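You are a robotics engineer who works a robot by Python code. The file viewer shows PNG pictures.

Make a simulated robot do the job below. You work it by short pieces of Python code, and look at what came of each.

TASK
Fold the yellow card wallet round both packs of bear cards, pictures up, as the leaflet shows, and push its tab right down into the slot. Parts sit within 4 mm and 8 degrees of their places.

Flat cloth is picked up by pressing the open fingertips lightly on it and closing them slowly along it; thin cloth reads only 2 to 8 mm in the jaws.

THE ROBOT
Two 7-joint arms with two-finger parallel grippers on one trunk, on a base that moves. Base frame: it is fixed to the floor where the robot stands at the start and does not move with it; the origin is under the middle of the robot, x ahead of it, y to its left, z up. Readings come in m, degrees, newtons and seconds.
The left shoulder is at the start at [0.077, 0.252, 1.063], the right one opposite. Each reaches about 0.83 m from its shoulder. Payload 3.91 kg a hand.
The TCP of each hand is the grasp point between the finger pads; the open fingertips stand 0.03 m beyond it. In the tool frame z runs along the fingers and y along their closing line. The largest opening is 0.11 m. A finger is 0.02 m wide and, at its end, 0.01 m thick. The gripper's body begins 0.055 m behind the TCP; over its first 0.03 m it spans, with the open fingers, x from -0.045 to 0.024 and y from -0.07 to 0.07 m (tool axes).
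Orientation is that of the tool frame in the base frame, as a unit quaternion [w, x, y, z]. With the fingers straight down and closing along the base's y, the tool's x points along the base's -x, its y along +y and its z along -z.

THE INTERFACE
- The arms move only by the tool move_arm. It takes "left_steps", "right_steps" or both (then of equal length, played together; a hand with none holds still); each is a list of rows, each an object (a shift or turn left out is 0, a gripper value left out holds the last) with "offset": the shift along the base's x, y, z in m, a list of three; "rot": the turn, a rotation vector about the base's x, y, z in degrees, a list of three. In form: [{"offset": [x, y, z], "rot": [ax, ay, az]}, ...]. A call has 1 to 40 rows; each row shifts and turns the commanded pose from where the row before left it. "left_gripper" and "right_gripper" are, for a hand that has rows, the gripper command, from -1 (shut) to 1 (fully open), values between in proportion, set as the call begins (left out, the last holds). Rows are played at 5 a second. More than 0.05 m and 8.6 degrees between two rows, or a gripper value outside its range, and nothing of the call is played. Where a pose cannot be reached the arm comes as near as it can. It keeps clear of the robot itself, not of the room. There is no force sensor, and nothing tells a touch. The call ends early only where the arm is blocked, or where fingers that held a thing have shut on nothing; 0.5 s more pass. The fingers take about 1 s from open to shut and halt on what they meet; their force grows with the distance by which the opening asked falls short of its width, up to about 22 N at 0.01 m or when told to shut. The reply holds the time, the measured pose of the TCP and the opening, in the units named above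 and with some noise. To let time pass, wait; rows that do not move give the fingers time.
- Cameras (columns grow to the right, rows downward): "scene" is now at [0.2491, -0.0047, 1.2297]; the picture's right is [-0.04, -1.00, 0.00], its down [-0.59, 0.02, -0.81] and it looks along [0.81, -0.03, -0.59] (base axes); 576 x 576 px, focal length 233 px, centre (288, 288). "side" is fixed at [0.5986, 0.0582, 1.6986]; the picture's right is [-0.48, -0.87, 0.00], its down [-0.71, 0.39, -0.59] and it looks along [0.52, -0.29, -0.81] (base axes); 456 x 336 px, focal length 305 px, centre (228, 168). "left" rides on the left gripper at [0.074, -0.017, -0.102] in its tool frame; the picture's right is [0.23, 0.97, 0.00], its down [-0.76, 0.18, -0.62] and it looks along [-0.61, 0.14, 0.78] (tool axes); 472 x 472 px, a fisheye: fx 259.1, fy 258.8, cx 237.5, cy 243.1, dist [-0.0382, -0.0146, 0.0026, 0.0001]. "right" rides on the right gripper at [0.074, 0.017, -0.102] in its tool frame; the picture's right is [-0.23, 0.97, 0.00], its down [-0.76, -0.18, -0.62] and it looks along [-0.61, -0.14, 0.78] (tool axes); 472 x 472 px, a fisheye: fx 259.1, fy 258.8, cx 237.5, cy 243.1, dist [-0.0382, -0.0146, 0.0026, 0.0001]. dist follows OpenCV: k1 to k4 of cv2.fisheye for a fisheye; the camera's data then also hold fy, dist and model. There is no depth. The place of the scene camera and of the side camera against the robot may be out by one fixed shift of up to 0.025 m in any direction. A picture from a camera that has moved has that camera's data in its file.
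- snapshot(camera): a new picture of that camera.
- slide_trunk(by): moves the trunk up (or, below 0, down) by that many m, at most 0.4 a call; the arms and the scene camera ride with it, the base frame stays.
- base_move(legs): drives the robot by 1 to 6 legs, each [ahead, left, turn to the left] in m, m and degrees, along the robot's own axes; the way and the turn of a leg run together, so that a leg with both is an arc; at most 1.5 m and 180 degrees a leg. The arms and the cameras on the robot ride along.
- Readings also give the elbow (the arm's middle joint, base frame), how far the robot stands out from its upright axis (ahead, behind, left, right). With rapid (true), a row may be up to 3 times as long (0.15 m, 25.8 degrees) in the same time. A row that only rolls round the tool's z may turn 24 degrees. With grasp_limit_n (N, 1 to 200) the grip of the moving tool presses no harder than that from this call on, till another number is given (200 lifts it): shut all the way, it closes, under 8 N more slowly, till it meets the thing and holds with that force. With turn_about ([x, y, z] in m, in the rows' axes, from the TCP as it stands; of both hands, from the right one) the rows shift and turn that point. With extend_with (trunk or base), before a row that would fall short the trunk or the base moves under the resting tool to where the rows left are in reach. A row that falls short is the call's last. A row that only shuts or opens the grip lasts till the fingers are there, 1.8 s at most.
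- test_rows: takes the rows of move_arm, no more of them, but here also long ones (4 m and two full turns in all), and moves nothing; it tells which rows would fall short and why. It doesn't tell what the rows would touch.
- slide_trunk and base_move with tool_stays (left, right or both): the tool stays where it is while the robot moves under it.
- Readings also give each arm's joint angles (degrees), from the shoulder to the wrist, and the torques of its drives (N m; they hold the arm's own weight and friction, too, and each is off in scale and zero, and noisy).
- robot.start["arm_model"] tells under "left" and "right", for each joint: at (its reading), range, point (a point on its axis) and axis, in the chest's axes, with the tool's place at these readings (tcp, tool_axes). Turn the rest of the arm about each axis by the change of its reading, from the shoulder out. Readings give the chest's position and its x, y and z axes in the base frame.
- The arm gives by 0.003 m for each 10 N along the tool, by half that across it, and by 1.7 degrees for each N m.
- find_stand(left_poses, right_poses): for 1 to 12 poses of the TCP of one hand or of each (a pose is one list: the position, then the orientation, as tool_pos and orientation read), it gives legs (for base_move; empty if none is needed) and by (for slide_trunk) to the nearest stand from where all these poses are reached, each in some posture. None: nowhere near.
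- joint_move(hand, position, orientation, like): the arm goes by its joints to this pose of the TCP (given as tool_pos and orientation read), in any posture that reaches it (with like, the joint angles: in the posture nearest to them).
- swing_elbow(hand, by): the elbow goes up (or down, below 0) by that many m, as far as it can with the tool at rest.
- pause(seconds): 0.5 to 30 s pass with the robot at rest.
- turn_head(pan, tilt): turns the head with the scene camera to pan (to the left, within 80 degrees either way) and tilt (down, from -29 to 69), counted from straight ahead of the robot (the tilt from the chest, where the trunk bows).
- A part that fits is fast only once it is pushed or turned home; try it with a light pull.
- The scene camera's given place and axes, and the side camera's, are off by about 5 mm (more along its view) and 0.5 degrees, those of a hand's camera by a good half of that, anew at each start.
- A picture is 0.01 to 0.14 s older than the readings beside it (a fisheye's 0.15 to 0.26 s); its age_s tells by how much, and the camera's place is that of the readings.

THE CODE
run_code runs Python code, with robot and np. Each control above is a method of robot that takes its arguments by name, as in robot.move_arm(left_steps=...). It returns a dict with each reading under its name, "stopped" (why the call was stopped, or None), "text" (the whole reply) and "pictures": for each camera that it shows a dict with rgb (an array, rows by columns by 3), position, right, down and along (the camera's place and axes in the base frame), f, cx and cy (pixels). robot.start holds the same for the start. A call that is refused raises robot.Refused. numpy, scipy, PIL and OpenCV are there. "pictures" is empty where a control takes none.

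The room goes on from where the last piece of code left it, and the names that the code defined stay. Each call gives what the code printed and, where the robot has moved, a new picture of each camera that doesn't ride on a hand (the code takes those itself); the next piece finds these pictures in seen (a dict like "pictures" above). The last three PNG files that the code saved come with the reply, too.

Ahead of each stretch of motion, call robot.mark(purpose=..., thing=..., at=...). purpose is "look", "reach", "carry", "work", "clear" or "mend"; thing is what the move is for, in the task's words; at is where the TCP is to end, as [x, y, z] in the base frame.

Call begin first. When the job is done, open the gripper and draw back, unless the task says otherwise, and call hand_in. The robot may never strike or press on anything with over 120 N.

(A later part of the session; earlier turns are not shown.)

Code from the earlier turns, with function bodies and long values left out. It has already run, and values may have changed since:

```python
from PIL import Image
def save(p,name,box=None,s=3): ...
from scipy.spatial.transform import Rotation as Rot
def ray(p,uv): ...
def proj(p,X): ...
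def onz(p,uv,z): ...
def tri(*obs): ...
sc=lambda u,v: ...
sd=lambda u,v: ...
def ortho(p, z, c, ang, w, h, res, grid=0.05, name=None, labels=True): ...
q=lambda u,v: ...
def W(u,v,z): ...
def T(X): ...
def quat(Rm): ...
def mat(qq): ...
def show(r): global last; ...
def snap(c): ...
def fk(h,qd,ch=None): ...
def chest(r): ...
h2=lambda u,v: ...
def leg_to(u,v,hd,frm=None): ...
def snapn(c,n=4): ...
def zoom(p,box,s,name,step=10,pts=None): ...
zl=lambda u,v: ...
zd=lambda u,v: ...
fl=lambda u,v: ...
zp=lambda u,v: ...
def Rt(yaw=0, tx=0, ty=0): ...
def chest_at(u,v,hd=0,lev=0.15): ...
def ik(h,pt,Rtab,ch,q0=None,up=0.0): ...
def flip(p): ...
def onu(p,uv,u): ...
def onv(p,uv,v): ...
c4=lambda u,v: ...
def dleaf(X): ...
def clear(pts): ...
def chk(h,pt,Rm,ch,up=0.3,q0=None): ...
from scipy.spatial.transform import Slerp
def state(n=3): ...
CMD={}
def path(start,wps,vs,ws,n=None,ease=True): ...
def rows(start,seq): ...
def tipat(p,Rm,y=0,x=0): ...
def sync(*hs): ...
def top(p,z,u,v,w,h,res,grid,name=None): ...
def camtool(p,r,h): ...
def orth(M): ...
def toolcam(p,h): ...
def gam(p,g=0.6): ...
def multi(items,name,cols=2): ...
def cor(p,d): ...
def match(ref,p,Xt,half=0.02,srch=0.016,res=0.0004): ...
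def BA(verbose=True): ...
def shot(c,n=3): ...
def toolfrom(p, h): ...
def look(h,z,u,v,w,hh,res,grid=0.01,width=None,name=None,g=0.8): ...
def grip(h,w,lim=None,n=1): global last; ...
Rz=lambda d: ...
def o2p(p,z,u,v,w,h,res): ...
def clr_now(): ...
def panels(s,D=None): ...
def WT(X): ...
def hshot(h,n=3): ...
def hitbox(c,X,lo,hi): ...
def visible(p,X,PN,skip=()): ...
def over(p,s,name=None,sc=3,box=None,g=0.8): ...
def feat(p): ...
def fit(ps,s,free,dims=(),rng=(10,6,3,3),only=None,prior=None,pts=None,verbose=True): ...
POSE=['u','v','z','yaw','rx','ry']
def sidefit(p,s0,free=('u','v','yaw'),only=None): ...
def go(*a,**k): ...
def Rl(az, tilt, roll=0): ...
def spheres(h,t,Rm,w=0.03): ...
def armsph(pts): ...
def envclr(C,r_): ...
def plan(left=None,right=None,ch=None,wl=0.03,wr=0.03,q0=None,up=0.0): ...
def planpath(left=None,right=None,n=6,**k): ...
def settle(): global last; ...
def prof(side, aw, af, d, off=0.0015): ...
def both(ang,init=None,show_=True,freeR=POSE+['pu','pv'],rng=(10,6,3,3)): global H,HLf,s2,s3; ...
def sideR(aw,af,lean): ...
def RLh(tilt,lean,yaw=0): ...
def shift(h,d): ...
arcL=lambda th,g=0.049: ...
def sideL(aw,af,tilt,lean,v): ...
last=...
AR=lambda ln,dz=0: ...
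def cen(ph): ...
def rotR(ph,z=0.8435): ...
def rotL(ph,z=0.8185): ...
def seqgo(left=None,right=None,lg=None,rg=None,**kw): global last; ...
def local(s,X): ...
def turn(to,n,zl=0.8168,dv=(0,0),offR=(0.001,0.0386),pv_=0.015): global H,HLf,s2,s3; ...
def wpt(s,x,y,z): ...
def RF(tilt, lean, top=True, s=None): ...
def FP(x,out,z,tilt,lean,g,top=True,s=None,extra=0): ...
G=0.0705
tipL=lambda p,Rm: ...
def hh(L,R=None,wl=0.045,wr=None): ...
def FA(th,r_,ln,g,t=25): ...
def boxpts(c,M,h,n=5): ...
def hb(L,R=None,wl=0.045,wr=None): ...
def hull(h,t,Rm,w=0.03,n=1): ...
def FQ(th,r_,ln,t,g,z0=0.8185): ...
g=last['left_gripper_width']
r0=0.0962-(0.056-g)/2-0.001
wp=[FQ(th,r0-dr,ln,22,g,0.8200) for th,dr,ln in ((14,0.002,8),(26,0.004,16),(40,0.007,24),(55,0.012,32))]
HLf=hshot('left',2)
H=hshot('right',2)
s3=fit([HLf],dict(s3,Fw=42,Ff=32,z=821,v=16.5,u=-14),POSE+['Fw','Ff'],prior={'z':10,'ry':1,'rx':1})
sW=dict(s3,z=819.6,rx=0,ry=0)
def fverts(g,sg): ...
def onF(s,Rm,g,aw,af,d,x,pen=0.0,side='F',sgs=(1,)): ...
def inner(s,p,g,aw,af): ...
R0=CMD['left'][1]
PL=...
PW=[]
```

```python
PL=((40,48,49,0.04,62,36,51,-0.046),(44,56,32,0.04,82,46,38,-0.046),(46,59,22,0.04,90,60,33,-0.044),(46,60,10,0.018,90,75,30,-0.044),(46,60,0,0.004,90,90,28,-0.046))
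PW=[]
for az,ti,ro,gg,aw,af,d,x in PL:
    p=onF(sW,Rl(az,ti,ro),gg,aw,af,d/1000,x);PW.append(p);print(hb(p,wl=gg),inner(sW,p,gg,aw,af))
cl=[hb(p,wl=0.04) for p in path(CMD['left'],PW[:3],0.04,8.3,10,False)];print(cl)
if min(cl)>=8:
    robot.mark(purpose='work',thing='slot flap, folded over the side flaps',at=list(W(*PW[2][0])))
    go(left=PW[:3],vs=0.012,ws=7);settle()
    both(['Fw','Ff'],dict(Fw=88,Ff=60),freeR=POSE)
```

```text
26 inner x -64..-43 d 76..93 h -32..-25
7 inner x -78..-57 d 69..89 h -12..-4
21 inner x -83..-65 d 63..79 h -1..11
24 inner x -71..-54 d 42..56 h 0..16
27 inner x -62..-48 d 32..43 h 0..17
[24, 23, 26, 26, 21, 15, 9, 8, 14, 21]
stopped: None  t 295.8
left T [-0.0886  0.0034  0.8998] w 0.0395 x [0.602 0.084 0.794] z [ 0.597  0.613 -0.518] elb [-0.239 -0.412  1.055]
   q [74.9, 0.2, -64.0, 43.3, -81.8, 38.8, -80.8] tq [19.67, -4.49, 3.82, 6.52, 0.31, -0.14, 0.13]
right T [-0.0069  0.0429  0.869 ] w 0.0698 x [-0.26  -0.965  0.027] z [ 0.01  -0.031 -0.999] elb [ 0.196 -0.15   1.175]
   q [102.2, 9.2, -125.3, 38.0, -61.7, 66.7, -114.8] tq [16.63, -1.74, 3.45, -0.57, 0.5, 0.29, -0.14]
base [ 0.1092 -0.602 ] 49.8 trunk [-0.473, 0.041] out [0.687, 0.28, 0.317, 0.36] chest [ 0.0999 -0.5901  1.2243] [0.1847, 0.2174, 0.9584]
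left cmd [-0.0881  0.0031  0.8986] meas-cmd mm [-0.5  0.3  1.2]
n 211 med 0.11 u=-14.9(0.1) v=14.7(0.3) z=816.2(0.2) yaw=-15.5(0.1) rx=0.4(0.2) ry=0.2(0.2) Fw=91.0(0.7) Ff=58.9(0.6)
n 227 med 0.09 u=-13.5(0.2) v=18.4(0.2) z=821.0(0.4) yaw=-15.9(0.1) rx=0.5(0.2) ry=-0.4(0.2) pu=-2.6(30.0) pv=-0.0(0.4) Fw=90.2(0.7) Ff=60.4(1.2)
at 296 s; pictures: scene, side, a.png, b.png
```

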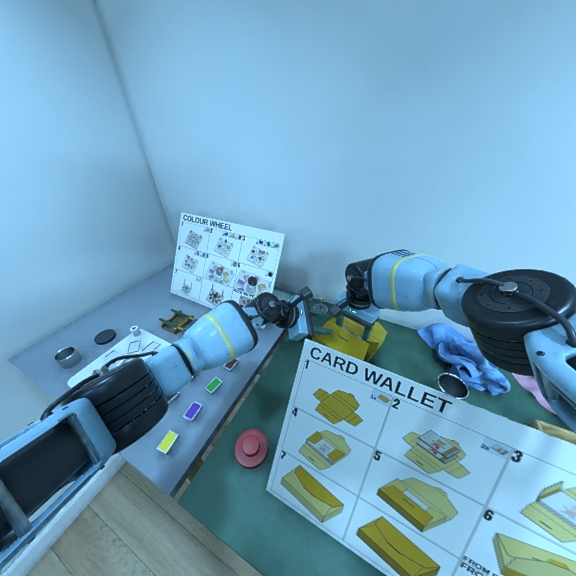

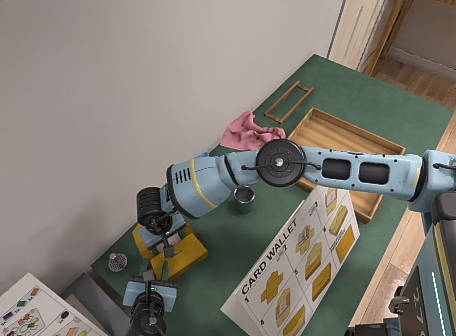

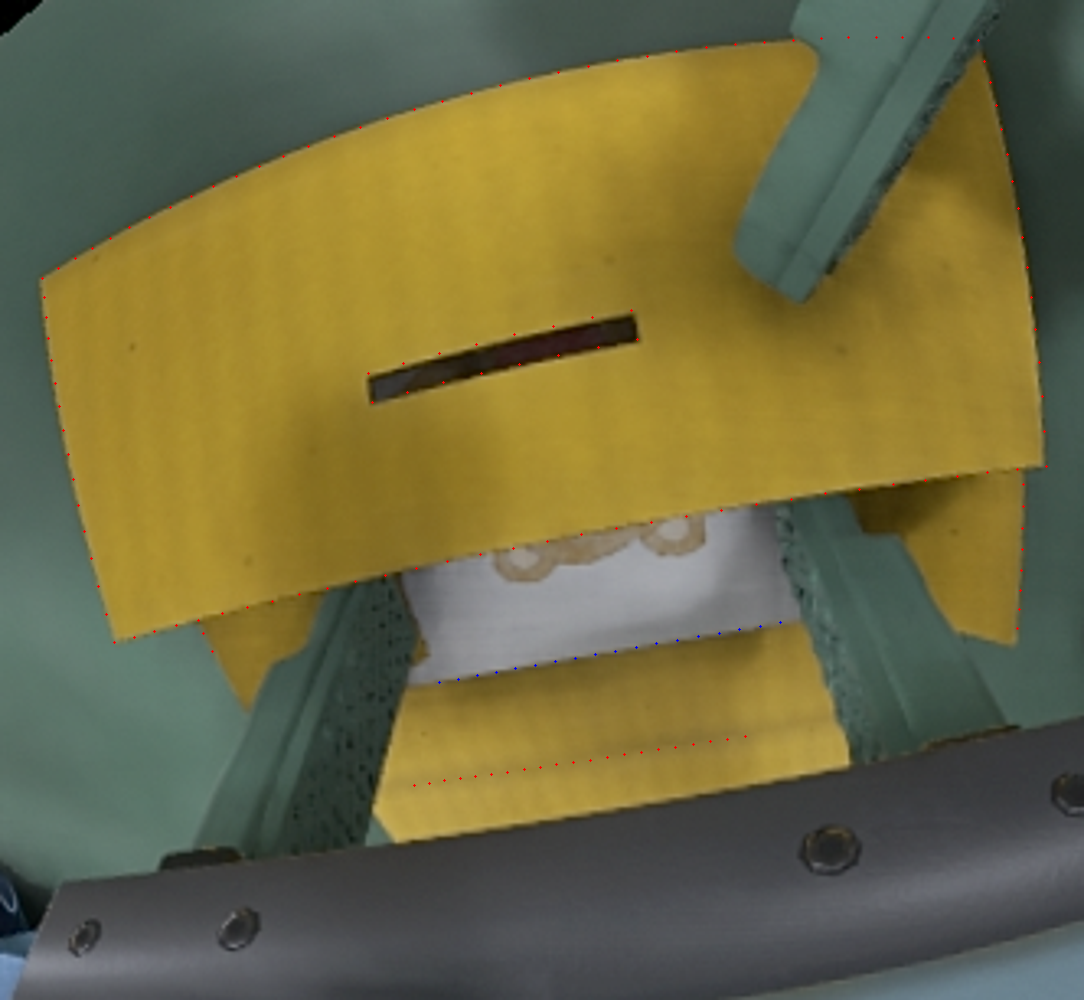

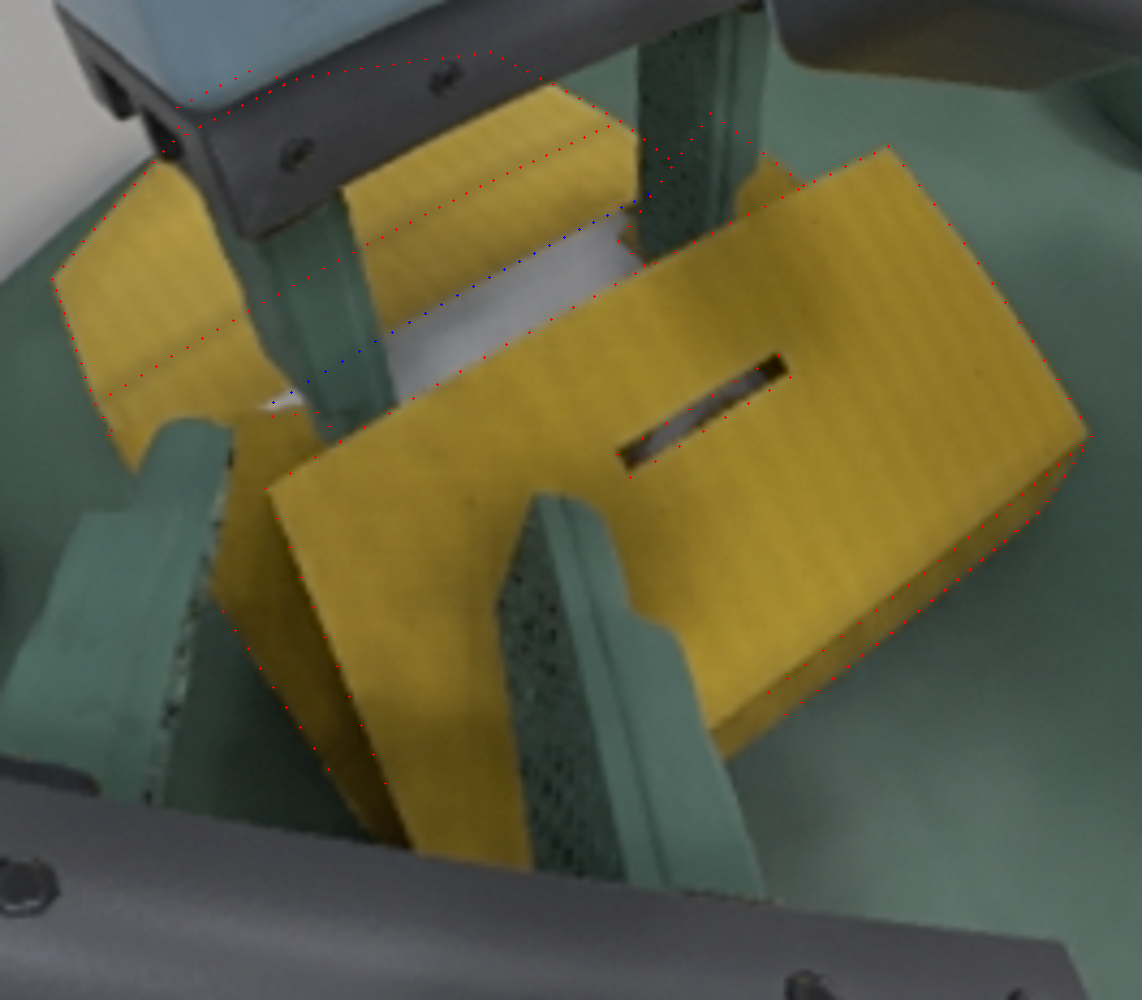

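```python
sW=dict(sW,v=17.6)
pA=onF(sW,Rl(46,60,20),0.04,90,71,0.030,-0.039);pB=onF(sW,Rl(46,60,0),0.003,90,90,0.028,-0.046,pen=0.001)
print(inner(sW,pA,0.04,90,71))
robot.mark(purpose='work',thing='slot flap, pressed flat',at=list(W(*pB[0])))
go(left=pA,vs=0.008,quiet=True)
go(left=pB,lg=0.003,vs=0.012,ws=7,ease=False);settle()
both(['Fw','Ff','Lw','Lf','Rw','Rf'],dict(Fw=90,Ff=89),freeR=POSE)
```

```text
inner x -80..-62 d 59..73 h 3..20
left cmd [-0.0846  0.0026  0.8915] meas-cmd mm [-0.6 -0.5  2.7]
stopped: None  t 298.0
left T [-0.0834 -0.0083  0.8738] w 0.003 x [0.348 0.356 0.867] z [ 0.6    0.626 -0.498] elb [-0.242 -0.422  1.04 ]
   q [71.8, 0.9, -64.4, 44.6, -80.4, 35.8, -61.8] tq [18.49, -4.1, 4.29, 5.21, 0.27, 0.09, 0.04]
right T [-0.007   0.0427  0.8691] w 0.0698 x [-0.258 -0.966  0.027] z [ 0.01  -0.031 -0.999] elb [ 0.196 -0.15   1.175]
   q [102.2, 9.2, -125.3, 38.0, -61.6, 66.8, -114.9] tq [16.29, -1.12, 3.64, -1.05, 0.44, 0.12, -0.09]
base [ 0.1092 -0.602 ] 49.8 trunk [-0.473, 0.041] out [0.687, 0.28, 0.318, 0.36] chest [ 0.0999 -0.5901  1.2243] [0.1847, 0.2174, 0.9584]
left cmd [-0.0839 -0.0077  0.8738] meas-cmd mm [ 0.5 -0.6 -0. ]
n 254 med 0.06 u=-9.6(1.7) v=17.4(1.1) z=810.6(2.2) yaw=-15.6(0.1) rx=-0.3(0.4) ry=0.5(0.5) Fw=81.4(3.5) Ff=94.6(0.8) Lw=69.7(6.3) Lf=104.0(30.0) Rw=92.2(1.1) Rf=110.4(30.0)
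n 334 med 0.1 u=-15.0(0.4) v=17.2(0.2) z=820.8(0.5) yaw=-16.3(0.2) rx=-0.1(0.2) ry=-0.1(0.3) pu=-2.4(30.0) pv=-0.3(0.5) Fw=91.1(1.1) Ff=91.7(0.7) Lw=81.5(1.0) Lf=118.4(1.2) Rw=94.3(0.9) Rf=104.1(2.3)
at 299 s; pictures: scene, side, a.png, b.png
```

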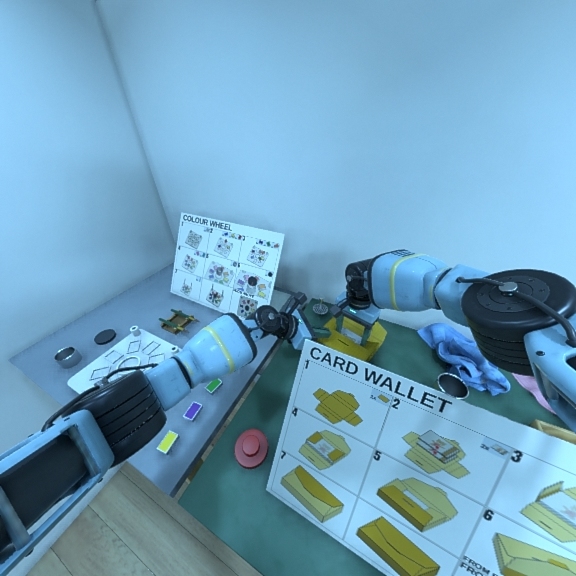

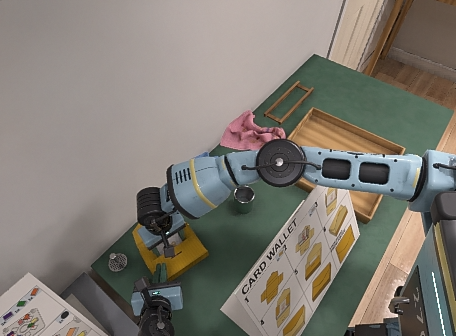

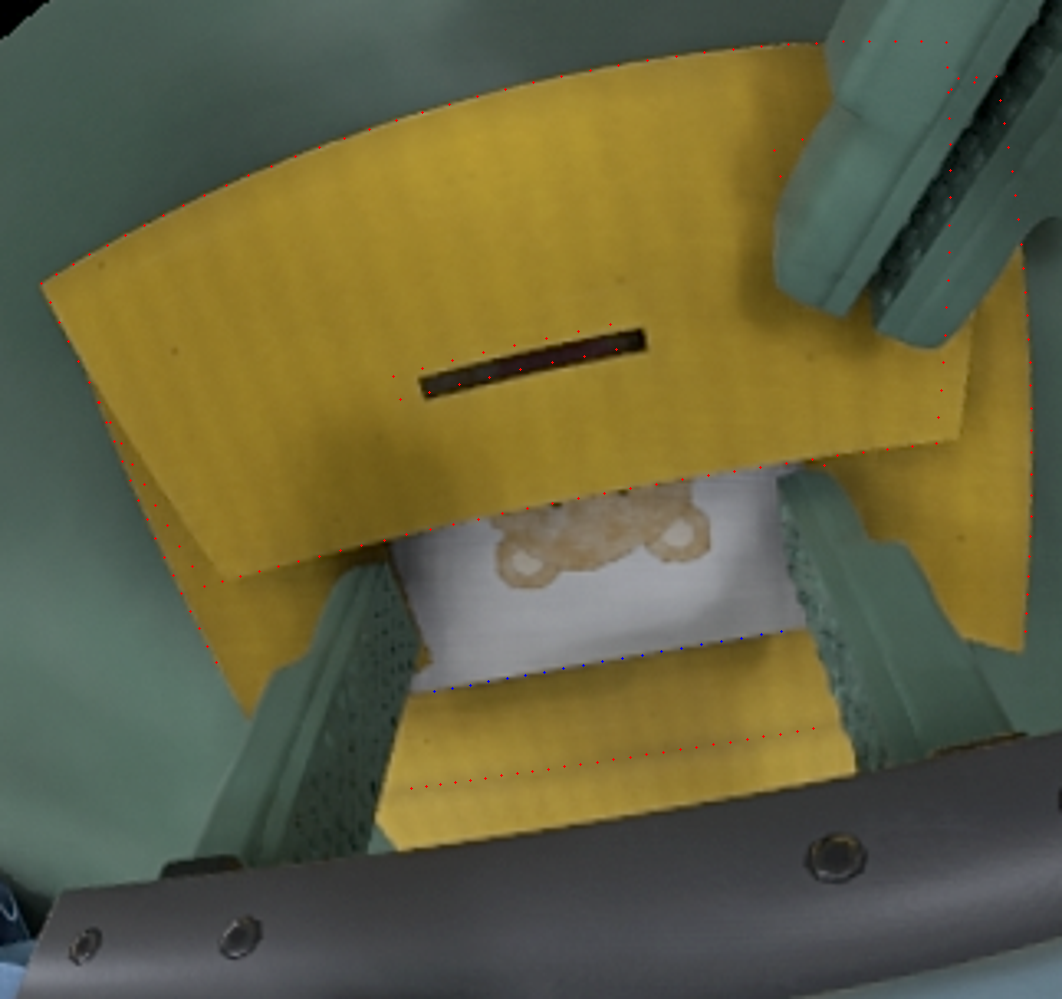

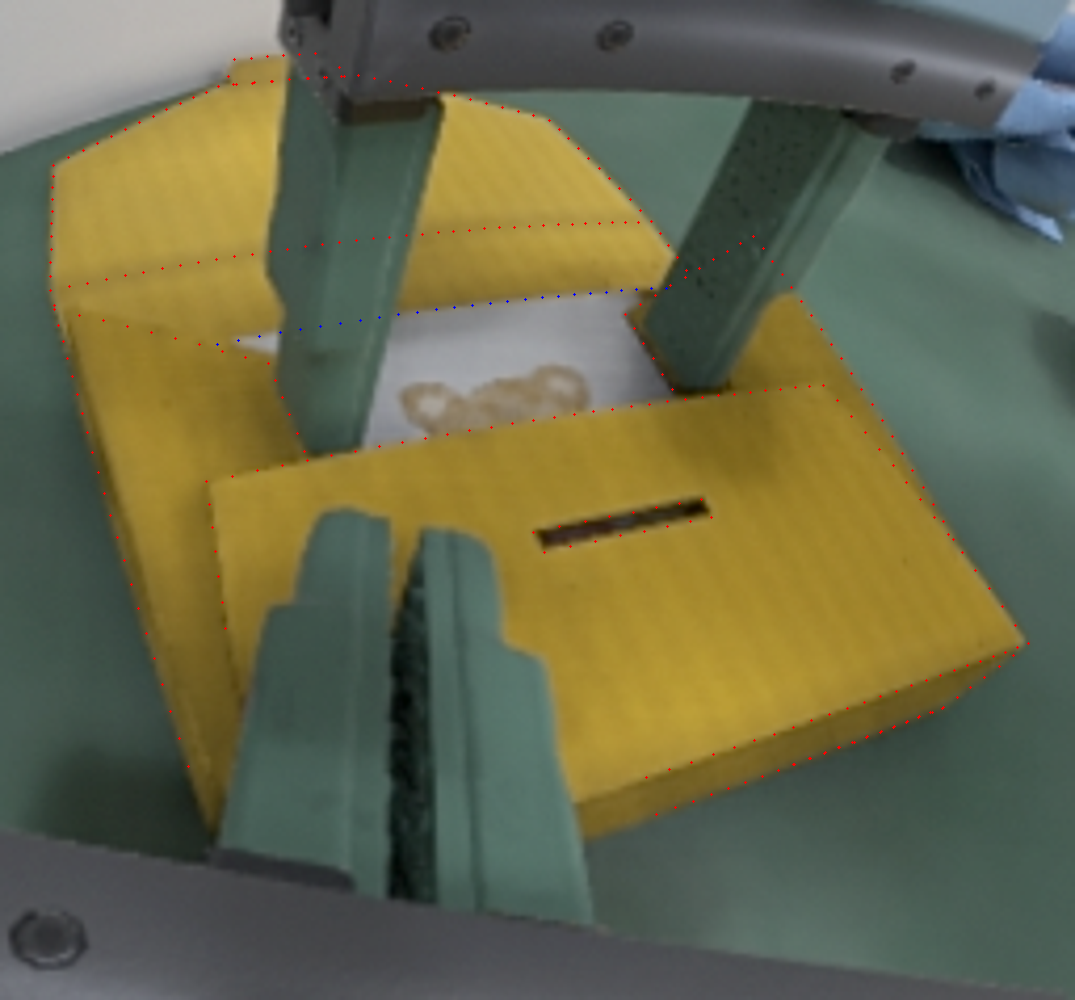

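```python
s2=dict(s3,u=-15.2,v=15.0,z=816.3,yaw=-15.8)
def RB(s,tilt,lean,cam):
    # closing axis along wallet y; lean>0: top of hand outward (+y); tilt>0: top toward +x; cam=+1: camera toward +x
    return Rz(s['yaw'])@Rot.from_euler('x',-lean,degrees=True).as_matrix()@Rot.from_euler('y',tilt,degrees=True).as_matrix()@Rt(90*cam)
def BP(s,x,y,z,tilt,lean,g,cam,fx=0,fy=None):
    return tipat(wpt(s,x,y,z),RB(s,tilt,lean,cam),x=fx*cam,y=-cam*(g/2 if fy is None else fy))
def LH(s,az=46,x=-0.036,d=0.026,pen=0.001,ti=60): return onF(s,Rl(az,ti,0),0.003,90,90,d,x,pen=pen)
for c in ((-12,-45,-29),(-20,-35,-45),(-25,-25,-60)):
    s=dict(s3,u=c[0],v=c[1],yaw=c[2],z=819.6);print(c)
    L=LH(s,az=36+ (c[2]+29)*0.3);plan(L,None,wl=0.003)
    for cam in (1,-1):
        q0={'right':[102,9,-125,38,-61,67,-115-(c[2]+15+90*cam)*1.0]}
        for nm,p in (('tab',BP(s,0,0.177,0.82,0,2.7,0.056,cam)),('tw',BP(s,0,0.16,0.83,20,-8,0.04,cam)),('press',BP(s,0.005,-0.005,0.854,10,0,0.003,cam))):
            print('  ',cam,nm,hb(L,p,0.003,0.03),end=' ');plan(None,p,wr=0.04,q0=q0,up=0.3)
```

```text
(-12, -45, -29)
l [ 68.   9. -65.  58. -79.  42. -64.]  {} | hands 41
   1 tab 115 r [  99.   27. -111.   59.  -90.   62. -172.] ERR 0.024 11.8 {'leaf': 35, 'wall': 17, 'table': 37} | hands 102
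   1 tw 100 r [ 108.   31. -130.   72.  -89.   34. -169.]  {'table': 37, 'cup': 35} | hands 92
   1 press 23 r [ 121.   16. -142.   86.  -71.   36. -157.]  {} | hands 14
   -1 tab 118 r [ 102.   10. -147.   30.  -35.   62.  -28.]  {'leaf': 24, 'wall': 10, 'table': 37} | hands 108
   -1 tw 106 r [ 108.   31. -129.   72.  -89.   35.   11.]  {'table': 37} | hands 102
   -1 press 23 r [ 123.   13. -147.   86.  -65.   32.   20.]  {} | hands 27
(-20, -35, -45)
l [ 74.   1. -65.  39. -68.  51. -80.]  {} | hands 41
   1 tab 117 r [  93.   29.  -98.   53.  -90.   70. -172.] ERR 0.005 2.2 {'leaf': 16, 'wall': 35, 'table': 37, 'cloth': 34} | hands 117
   1 tw 102 r [ 111.   32. -133.   80. -101.   38. -140.]  {'table': 37, 'cup': 37} | hands 98
   1 press 24 r [ 123.   11. -147.   83.  -66.   34. -143.]  {} | hands 9
   -1 tab 121 r [ 109.   17. -147.   48.  -40.   54.   -7.]  {'wall': 11, 'table': 37, 'cloth': 26} | hands 119
   -1 tw 105 r [ 110.   33. -132.   80. -102.   39.   40.]  {'table': 37, 'cloth': 38} | hands 104
   -1 press 24 r [ 116.   18. -133.   83.  -81.   45.   42.]  {} | hands 8
(-25, -25, -60)
l [ 81. -11. -61.  11. -63.  60. -97.] ERR 0.008 2.0 {'leaf2': 38} | hands 43
   1 tab 120 r [ 106.   29. -128.   61.  -67.   56. -159.]  {'table': 37, 'cloth': 25} | hands 126
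   1 tw 101 r [ 112.   33. -133.   86. -110.   45. -118.]  {'table': 37} | hands 102
   1 press 25 r [ 116.   15. -134.   79.  -80.   46. -124.]  {} | hands 3
   -1 tab 121 r [ 106.   29. -128.   61.  -67.   56.   21.]  {'wall': 24, 'table': 37, 'cloth': 25} | hands 126
   -1 tw 104 r [ 112.   33. -133.   86. -110.   45.   63.]  {'table': 37} | hands 105
   -1 press 25 r [ 116.   15. -134.   79.  -80.   46.   56.]  {} | hands 2
at 299 s; pictures: none, as the robot has not moved
```

```python
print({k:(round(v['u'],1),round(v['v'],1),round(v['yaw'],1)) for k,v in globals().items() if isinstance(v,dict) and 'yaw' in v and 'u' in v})
sR=dict(s3,u=-15.0,v=16.0,z=820.5,yaw=-15.9)
def RP(s,x,y,z,t): return tipat(wpt(s,x,y,z),Rz(s['yaw'])@Rt(0,t,0))
print(RP(sR,0,0.028,0.8365,2)[1].round(3),CMD['right'][1].round(3),local(sR,CMD['right'][0]+CMD['right'][1]@[0,0,0.03]))
wp=[RP(sR,0.002,0.0275,0.856,2),RP(sR,0,0.064,0.856,8),RP(sR,0,0.064,0.8395,8)]
for p in wp: print(hb(CMD['left'],p,0.003,0.09),end=' ');plan(None,p,wr=0.09,wl=0.003)
sT=dict(sR,u=2,v=-46,yaw=-29)
plan(LH(dict(sT,z=819.6),az=36),RP(sT,0,0.058,0.8395,4),wl=0.003,wr=0.09)
p=BP(sT,0,0.177,0.82,0,2.7,0.056,-1);plan(None,p,wr=0.056,q0={'right':[102,9,-125,38,-61,67,-11]})
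```

```text
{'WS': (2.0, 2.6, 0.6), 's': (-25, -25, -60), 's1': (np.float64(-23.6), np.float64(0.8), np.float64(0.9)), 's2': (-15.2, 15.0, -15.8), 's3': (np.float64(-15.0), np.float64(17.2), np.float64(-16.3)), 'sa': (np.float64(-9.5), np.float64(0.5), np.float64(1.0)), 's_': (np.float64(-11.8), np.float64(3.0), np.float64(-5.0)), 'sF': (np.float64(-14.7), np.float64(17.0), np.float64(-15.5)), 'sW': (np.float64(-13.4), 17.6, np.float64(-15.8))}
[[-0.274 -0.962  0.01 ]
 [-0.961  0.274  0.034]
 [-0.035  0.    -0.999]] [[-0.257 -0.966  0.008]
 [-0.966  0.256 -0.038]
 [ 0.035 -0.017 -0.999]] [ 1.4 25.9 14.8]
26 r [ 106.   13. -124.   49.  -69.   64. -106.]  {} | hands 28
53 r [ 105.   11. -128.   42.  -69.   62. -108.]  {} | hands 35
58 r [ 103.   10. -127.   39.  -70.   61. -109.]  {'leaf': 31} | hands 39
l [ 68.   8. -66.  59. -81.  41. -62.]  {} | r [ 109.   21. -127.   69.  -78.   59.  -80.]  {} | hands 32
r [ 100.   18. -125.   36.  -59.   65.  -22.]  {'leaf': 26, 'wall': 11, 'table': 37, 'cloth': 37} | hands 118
at 299 s; pictures: none, as the robot has not moved
```

```python
wp=[RP(sR,0.003,0.027,0.859,1),RP(sR,0,0.065,0.859,7),RP(sR,0,0.065,0.8395,7)]
robot.mark(purpose='reach',thing='back edges of the side flaps, to draw the wallet nearer',at=list(W(*wp[2][0])))
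go(right=wp[0],rg=0.059,vs=0.008,quiet=True)
go(right=wp[1],rg=0.09,vs=0.02,quiet=True);settle();show(last)
ang=['Fw','Ff','Lw','Lf','Rw','Rf']
s2=dict(sR);both(ang,dict(Fw=90,Ff=87,Lw=86,Lf=92,Rw=92,Rf=86),freeR=POSE)
```

```text
right cmd [-0.0049  0.0406  0.889 ] meas-cmd mm [-0.4 -0.5 -0.9]
right cmd [0.0018 0.075  0.8888] meas-cmd mm [ 0.8 -1.  -1.5]
stopped: None  t 301.7
left T [-0.083  -0.0075  0.8755] w 0.003 x [0.347 0.357 0.867] z [ 0.601  0.625 -0.498] elb [-0.24  -0.423  1.039]
   q [71.7, 0.8, -64.3, 44.4, -80.2, 35.8, -62.0] tq [17.63, -3.27, 3.54, 4.61, 0.12, 0.24, 0.07]
right T [0.0026 0.0738 0.8872] w 0.0901 x [-0.273 -0.954 -0.12 ] z [ 0.036  0.114 -0.993] elb [ 0.2   -0.145  1.191]
   q [104.5, 10.5, -126.1, 40.8, -69.3, 63.2, -109.6] tq [23.08, 0.15, 4.56, -3.09, -0.08, -0.03, 0.0]
base [ 0.1092 -0.602 ] 49.8 trunk [-0.473, 0.041] out [0.703, 0.28, 0.318, 0.368] chest [ 0.1002 -0.5889  1.2243] [0.1839, 0.2163, 0.9588]
n 309 med 0.07 u=-13.9(0.4) v=17.8(0.3) z=822.2(0.5) yaw=-15.7(0.1) rx=-0.2(0.2) ry=0.2(0.2) Fw=91.5(0.8) Ff=91.0(0.5) Lw=86.3(1.0) Lf=95.0(3.3) Rw=93.1(0.7) Rf=87.0(1.5)
n 359 med 0.12 u=-15.1(0.3) v=16.4(0.2) z=819.8(0.4) yaw=-16.2(0.2) rx=-0.2(0.2) ry=-0.1(0.2) pu=-2.1(30.0) pv=-0.1(0.5) Fw=91.1(1.0) Ff=90.0(0.6) Lw=81.5(0.9) Lf=87.5(2.1) Rw=94.1(0.8) Rf=85.5(1.1)
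at 302 s; pictures: scene, side, a.png, b.png
```

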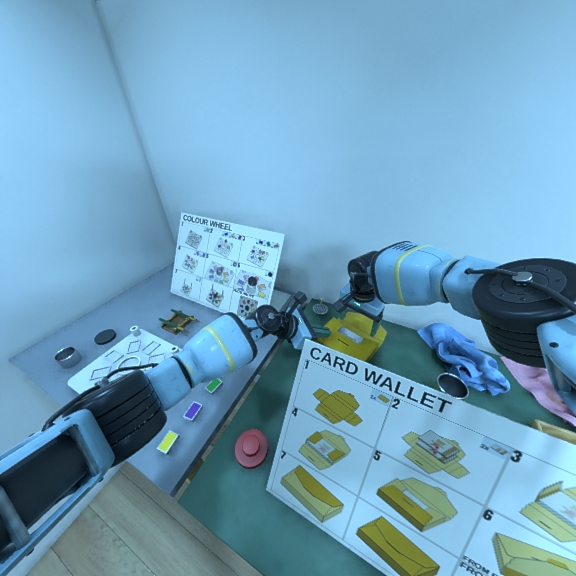

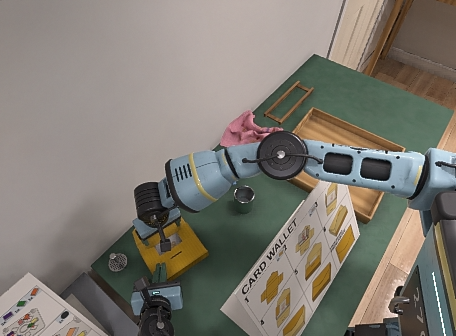

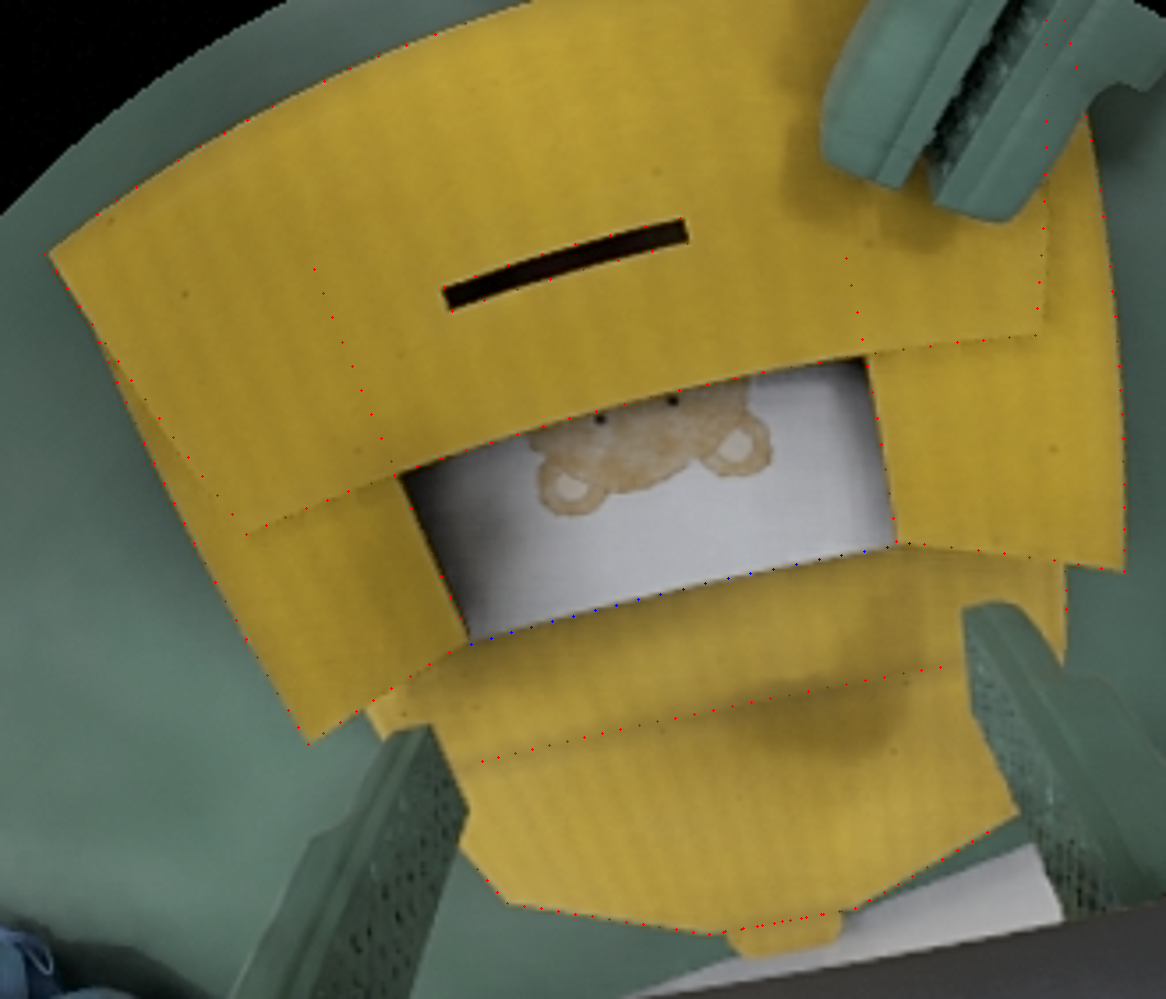

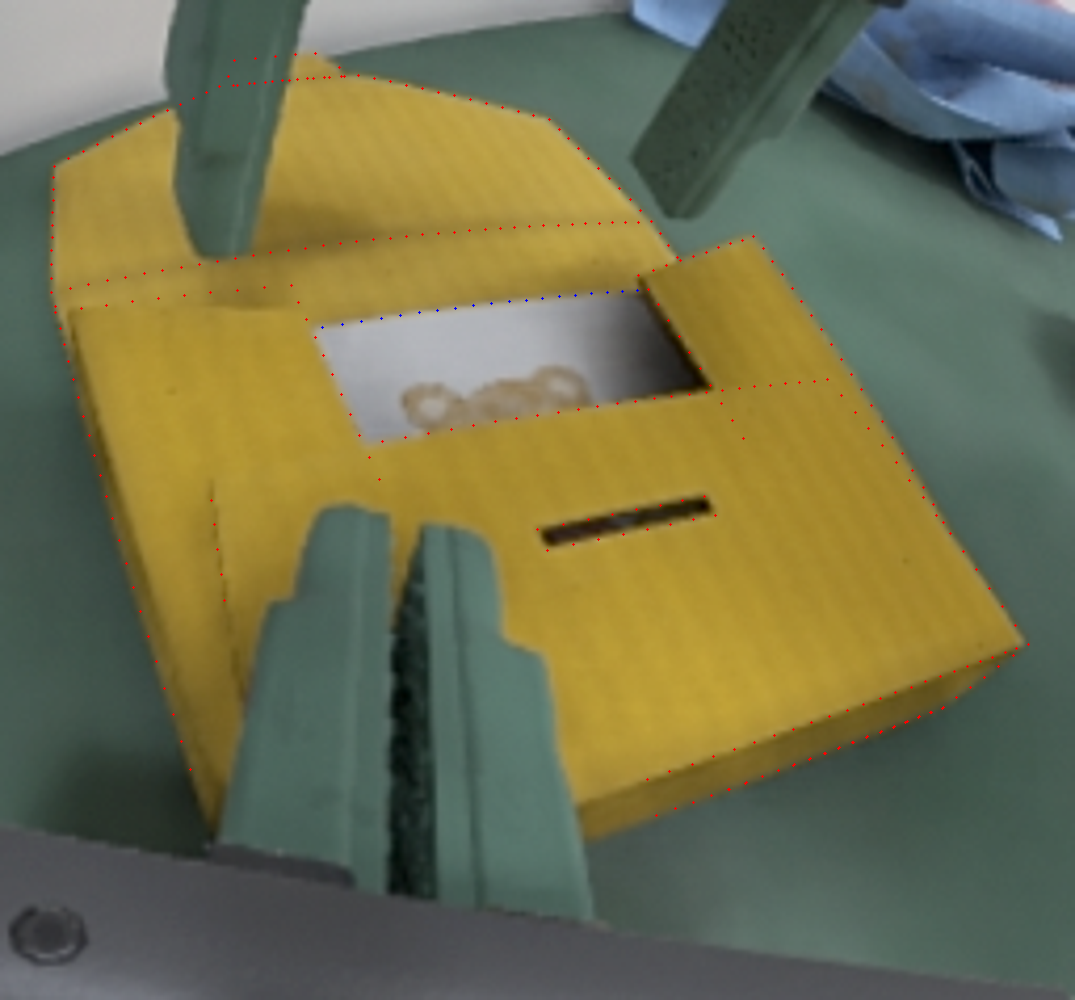

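```python
sR=dict(s2,u=-14.3,v=17.3,yaw=-15.8,z=820.5);sL=dict(sW)
tgt=np.array([4,-45,-28.]);src=np.array([-14.5,17,-15.8])
def mv(s,f): d=(tgt-src)*f; return dict(s,u=s['u']+d[0],v=s['v']+d[1],yaw=s['yaw']+d[2])
go(right=[RP(sR,-0.002,0.0645,0.842,7),RP(sR,-0.002,0.0595,0.8395,7)],vs=0.008,quiet=True)
w=np.array([0.4,0.8,1,1,1,1,1,1,0.8,0.4]);fs_=np.cumsum(w)/w.sum()
SL=[LH(mv(sL,f),az=46-10*f,x=-0.046+0.008*f,d=0.028-0.001*f,pen=0.0005) for f in fs_]
SR=[RP(mv(sR,f),-0.002,0.0588,0.8395,7-2*f) for f in fs_]
robot.mark(purpose='carry',thing='yellow card wallet, slid away from the wall',at=list(W(*SR[-1][0])))
seqgo(SL,SR);settle();clr_now()
s2=mv(s2,1);s3=mv(s3,1);both(ang,freeR=POSE);show(last)
```

```text
right cmd [-0.001   0.0716  0.8693] meas-cmd mm [-1.8  0.4 -0.9]
left meas-cmd [-1.5 -0.1  1. ] [16.76, -3.02, 4.71, 4.78, 0.21, 0.36, 0.07] 0.003
right meas-cmd [-0.8  1.  -0.8] [21.1, -0.05, 6.86, -1.03, 0.08, 0.03, -0.01] 0.0898
left leaflet clearance 0.106
right leaflet clearance 0.063
n 259 med 0.06 u=-6.5(1.8) v=-38.4(0.5) z=820.6(2.2) yaw=-30.5(0.1) rx=0.0(0.3) ry=0.7(0.3) Fw=89.7(3.6) Ff=89.9(0.5) Lw=89.8(5.3) Lf=90.4(9.4) Rw=90.4(0.9) Rf=92.7(4.7)
n 341 med 0.1 u=-7.8(0.3) v=-38.1(0.3) z=819.9(0.5) yaw=-30.8(0.2) rx=-0.2(0.2) ry=0.2(0.3) pu=-1.9(30.0) pv=-0.4(0.5) Fw=91.3(1.4) Ff=89.6(0.7) Lw=90.9(0.8) Lf=81.6(3.6) Rw=91.4(0.8) Rf=88.2(1.2)
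stopped: None  t 306.1
left T [-0.0637 -0.0598  0.8753] w 0.003 x [0.401 0.289 0.869] z [ 0.703  0.511 -0.494] elb [-0.272 -0.45   1.02 ]
   q [68.6, 7.8, -66.2, 58.8, -79.8, 40.8, -62.3] tq [16.8, -3.19, 4.26, 5.03, 0.11, 0.3, 0.07]
right T [0.0282 0.0068 0.8688] w 0.0898 x [-0.466 -0.88  -0.094] z [ 0.046  0.082 -0.996] elb [ 0.259 -0.129  1.207]
   q [107.9, 21.3, -124.4, 68.8, -81.2, 60.1, -79.4] tq [20.73, -0.92, 7.02, -1.83, 0.02, 0.01, -0.07]
base [ 0.1092 -0.602 ] 49.8 trunk [-0.473, 0.041] out [0.636, 0.28, 0.35, 0.431] chest [ 0.0999 -0.5882  1.2242] [0.1854, 0.2181, 0.9581]
at 306 s; pictures: scene, side, a.png, b.png
```

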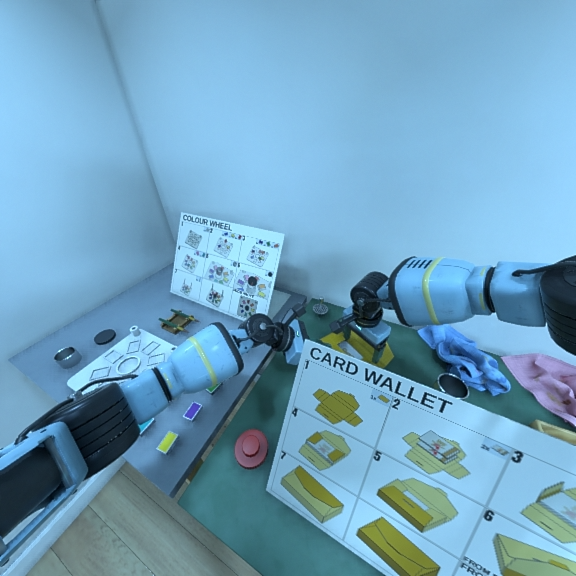

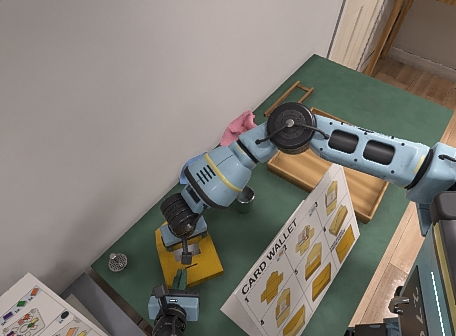

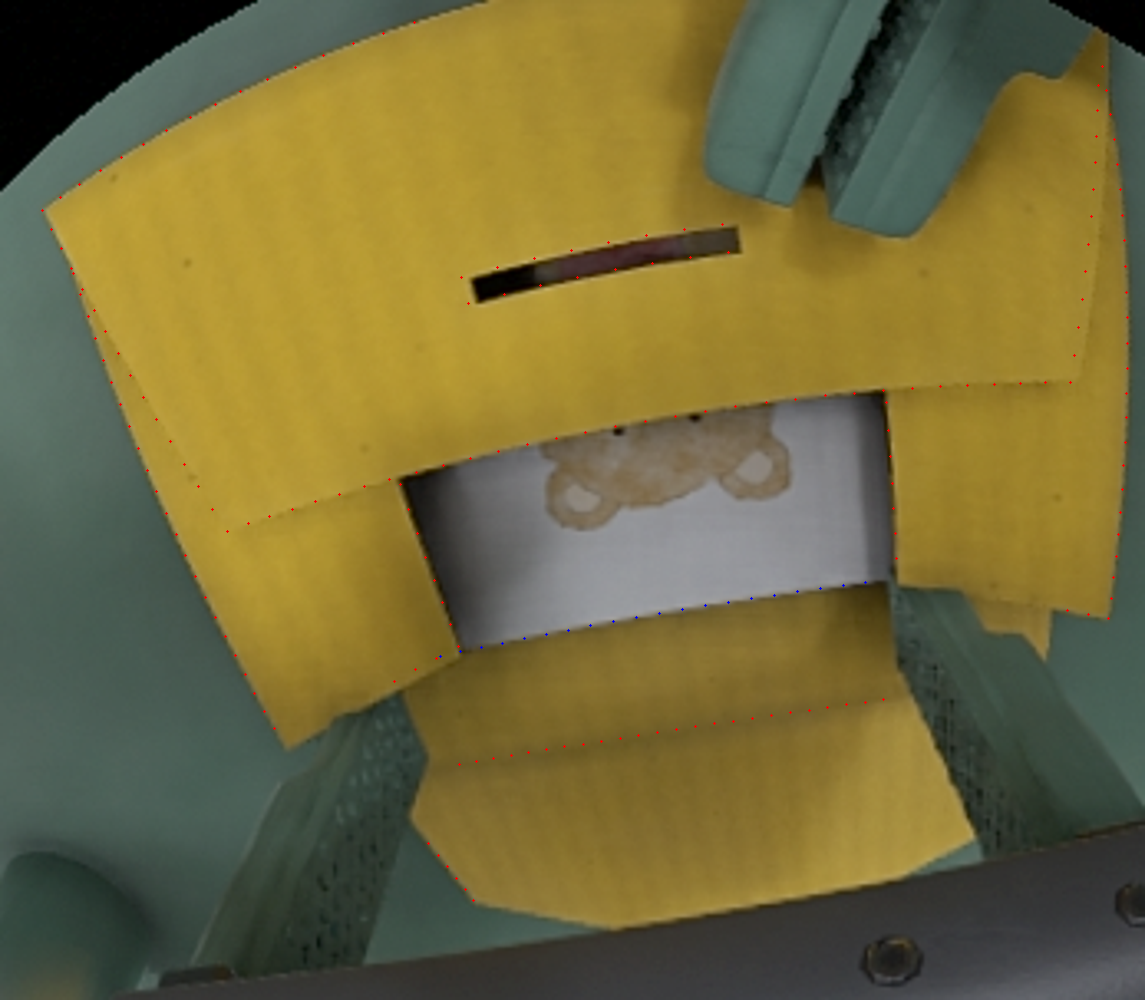

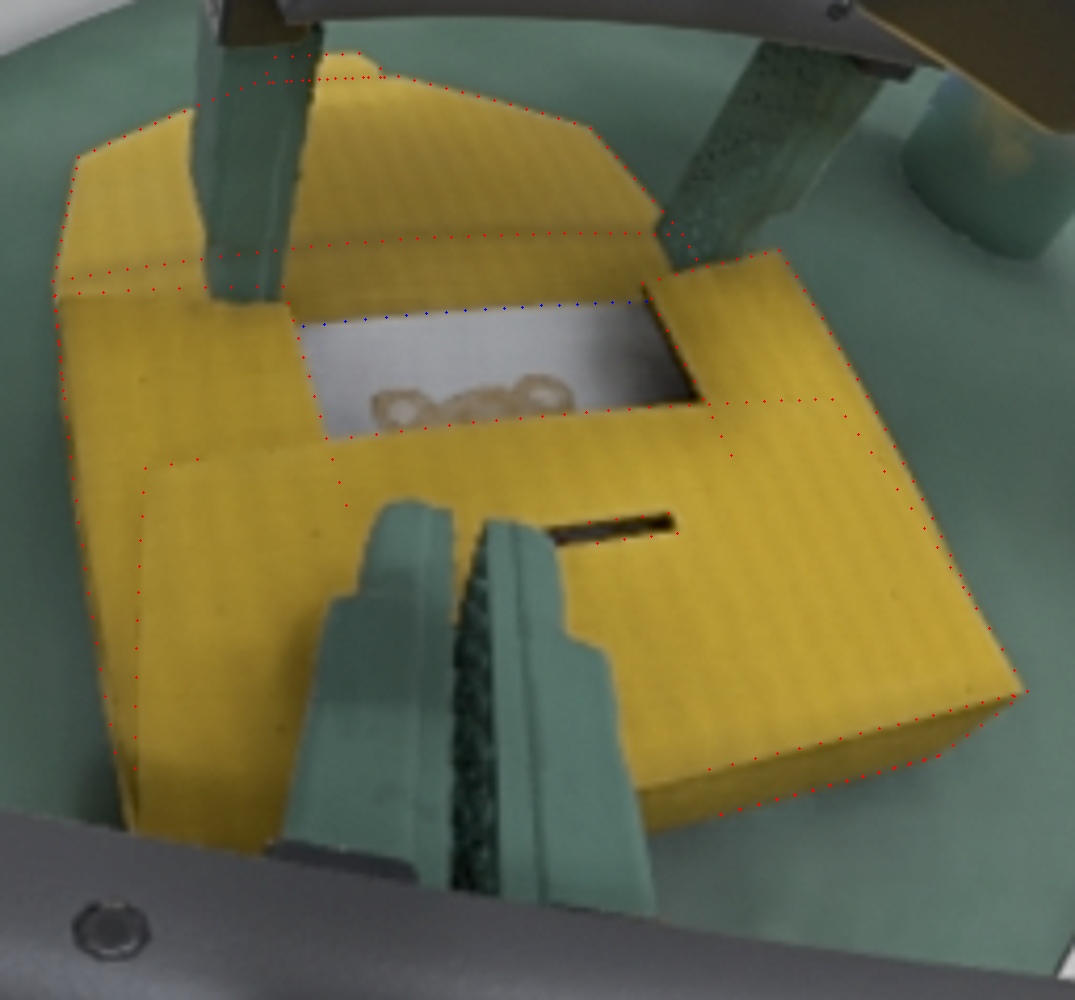

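```python
sR=dict(s2,u=-7.2,v=-38.3,yaw=-30.6,z=820.5);sL=dict(s3,z=819.6)
GT=0.046
pre=BP(sR,0,0.180,0.8275,0,3.2,GT,-1)
up_=shift('right',[0.002,0.004,0.018])
mid=(np.array([0.058,0.072,0.888]),Slerp([0,1],Rot.from_matrix([CMD['right'][1],pre[1]]))(0.75).as_matrix())
print(pre[0]);planpath(right=[up_,mid,pre],n=7,wr=0.05,wl=0.003)
go(right=[up_,mid,pre],test=True)
print(hull('right',*pre,GT)[:,1].max())
```

```text
[0.0736 0.0983 0.8587]
r [ 109.   23. -123.   67.  -79.   63.  -73.]  {} | hands 29
r [ 109.   22. -124.   63.  -75.   63.  -64.]  {} | hands 41
r [ 108.   21. -125.   58.  -71.   64.  -55.]  {} | hands 66
r [ 107.   20. -125.   53.  -67.   65.  -47.]  {} | hands 99
r [ 107.   19. -126.   48.  -63.   66.  -38.]  {} | hands 131
r [ 104.   18. -127.   40.  -59.   66.  -31.]  {'wall': 29} | hands 135
r [  99.   14. -128.   27.  -53.   68.  -26.]  {'leaf': 18, 'wall': -3} | hands 146
14 every row is in reach
0.18299882726386643
at 306 s; pictures: scene, side
```

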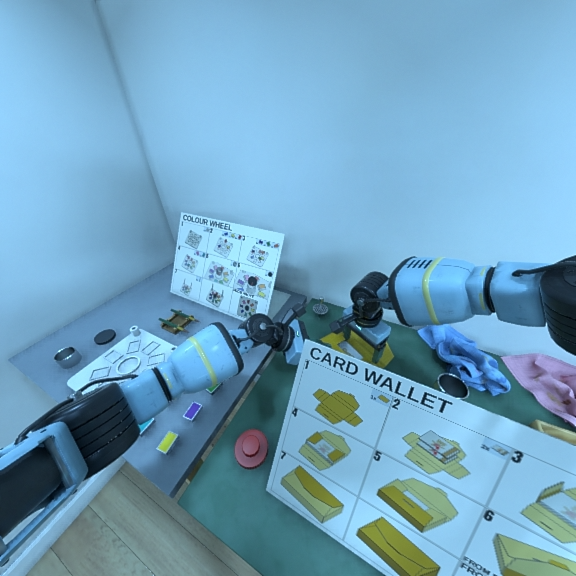

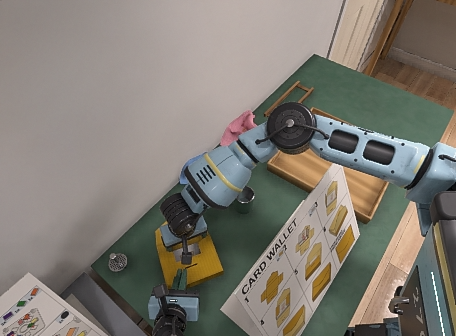

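```python
d=np.array([-0.007,-0.020,0])
robot.mark(purpose='carry',thing='yellow card wallet, slid away from the wall',at=list(W(*(CMD['right'][0]+d))))
go(left=shift('left',d),right=shift('right',d),vs=0.007,quiet=True)
for s_ in (sR,sL,s2,s3): s_['u']-=8; s_['v']-=19
pre=BP(sR,0,0.180,0.8275,0,3.2,GT,-1)
up_=shift('right',[0.002,0.004,0.018])
mid=(np.array([0.051,0.053,0.888]),Slerp([0,1],Rot.from_matrix([CMD['right'][1],pre[1]]))(0.75).as_matrix())
plan(None,pre,wr=GT,q0={'right':[102,9,-125,38,-61,67,-21]})
robot.mark(purpose='reach',thing='tab of the wallet',at=list(W(*pre[0])))
go(left=shift('left',[0,0,-0.002]),right=[up_,mid,pre],rg=0.08,quiet=True);settle();clr_now();show(last)
both(ang+['Bw'],freeR=POSE)
```

```text
left cmd [-0.0692 -0.0797  0.8743] meas-cmd mm [-0.6  1.   1.1]
right cmd [ 0.0218 -0.0142  0.8694] meas-cmd mm [-0.6  0.2 -1.4]
r [ 102.   18. -125.   39.  -59.   65.  -18.]  {'leaf': 36, 'wall': 15} | hands 144
left cmd [-0.0692 -0.0797  0.8723] meas-cmd mm [-0.3  0.3  3. ]
right cmd [0.0656 0.0793 0.8587] meas-cmd mm [-1.4 -0.8 -1.3]
left leaflet clearance 0.101
right leaflet clearance 0.025
stopped: None  t 311.6
left T [-0.0695 -0.0794  0.8753] w 0.003 x [0.4   0.287 0.871] z [ 0.704  0.512 -0.492] elb [-0.288 -0.466  1.019]
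   q [67.0, 11.8, -67.0, 65.0, -81.0, 39.5, -59.8] tq [14.88, -1.36, 3.65, 4.18, -0.23, 0.52, 0.08]
right T [0.0643 0.0786 0.8574] w 0.08 x [-0.862  0.507 -0.002] z [-0.027 -0.051 -0.998] elb [ 0.242 -0.138  1.168]
   q [99.8, 17.9, -121.2, 37.6, -62.8, 66.3, -18.1] tq [22.6, 0.64, 4.79, -2.64, 0.01, 0.01, -0.02]
base [ 0.1092 -0.602 ] 49.8 trunk [-0.473, 0.041] out [0.729, 0.28, 0.373, 0.404] chest [ 0.1004 -0.5897  1.2251] [0.1838, 0.2163, 0.9589]
n 259 med 0.13 u=-13.5(0.2) v=-57.5(0.2) z=825.8(1.4) yaw=-30.7(0.1) rx=-4.0(1.0) ry=2.3(0.8) Fw=116.3(3.9) Ff=56.2(5.5) Lw=91.5(0.6) Lf=89.1(1.1) Rw=92.2(13.8) Rf=93.6(26.8) Bw=4.4(1.1)
n 361 med 0.11 u=-15.9(0.3) v=-59.8(0.3) z=818.2(0.5) yaw=-31.1(0.2) rx=-0.5(0.4) ry=0.4(0.2) pu=-1.8(30.0) pv=-0.5(0.6) Fw=91.3(1.5) Ff=90.1(0.8) Lw=91.4(0.9) Lf=84.0(2.8) Rw=91.5(1.0) Rf=89.0(1.3) Bw=0.1(0.6)
at 312 s; pictures: scene, side, a.png, b.png
```

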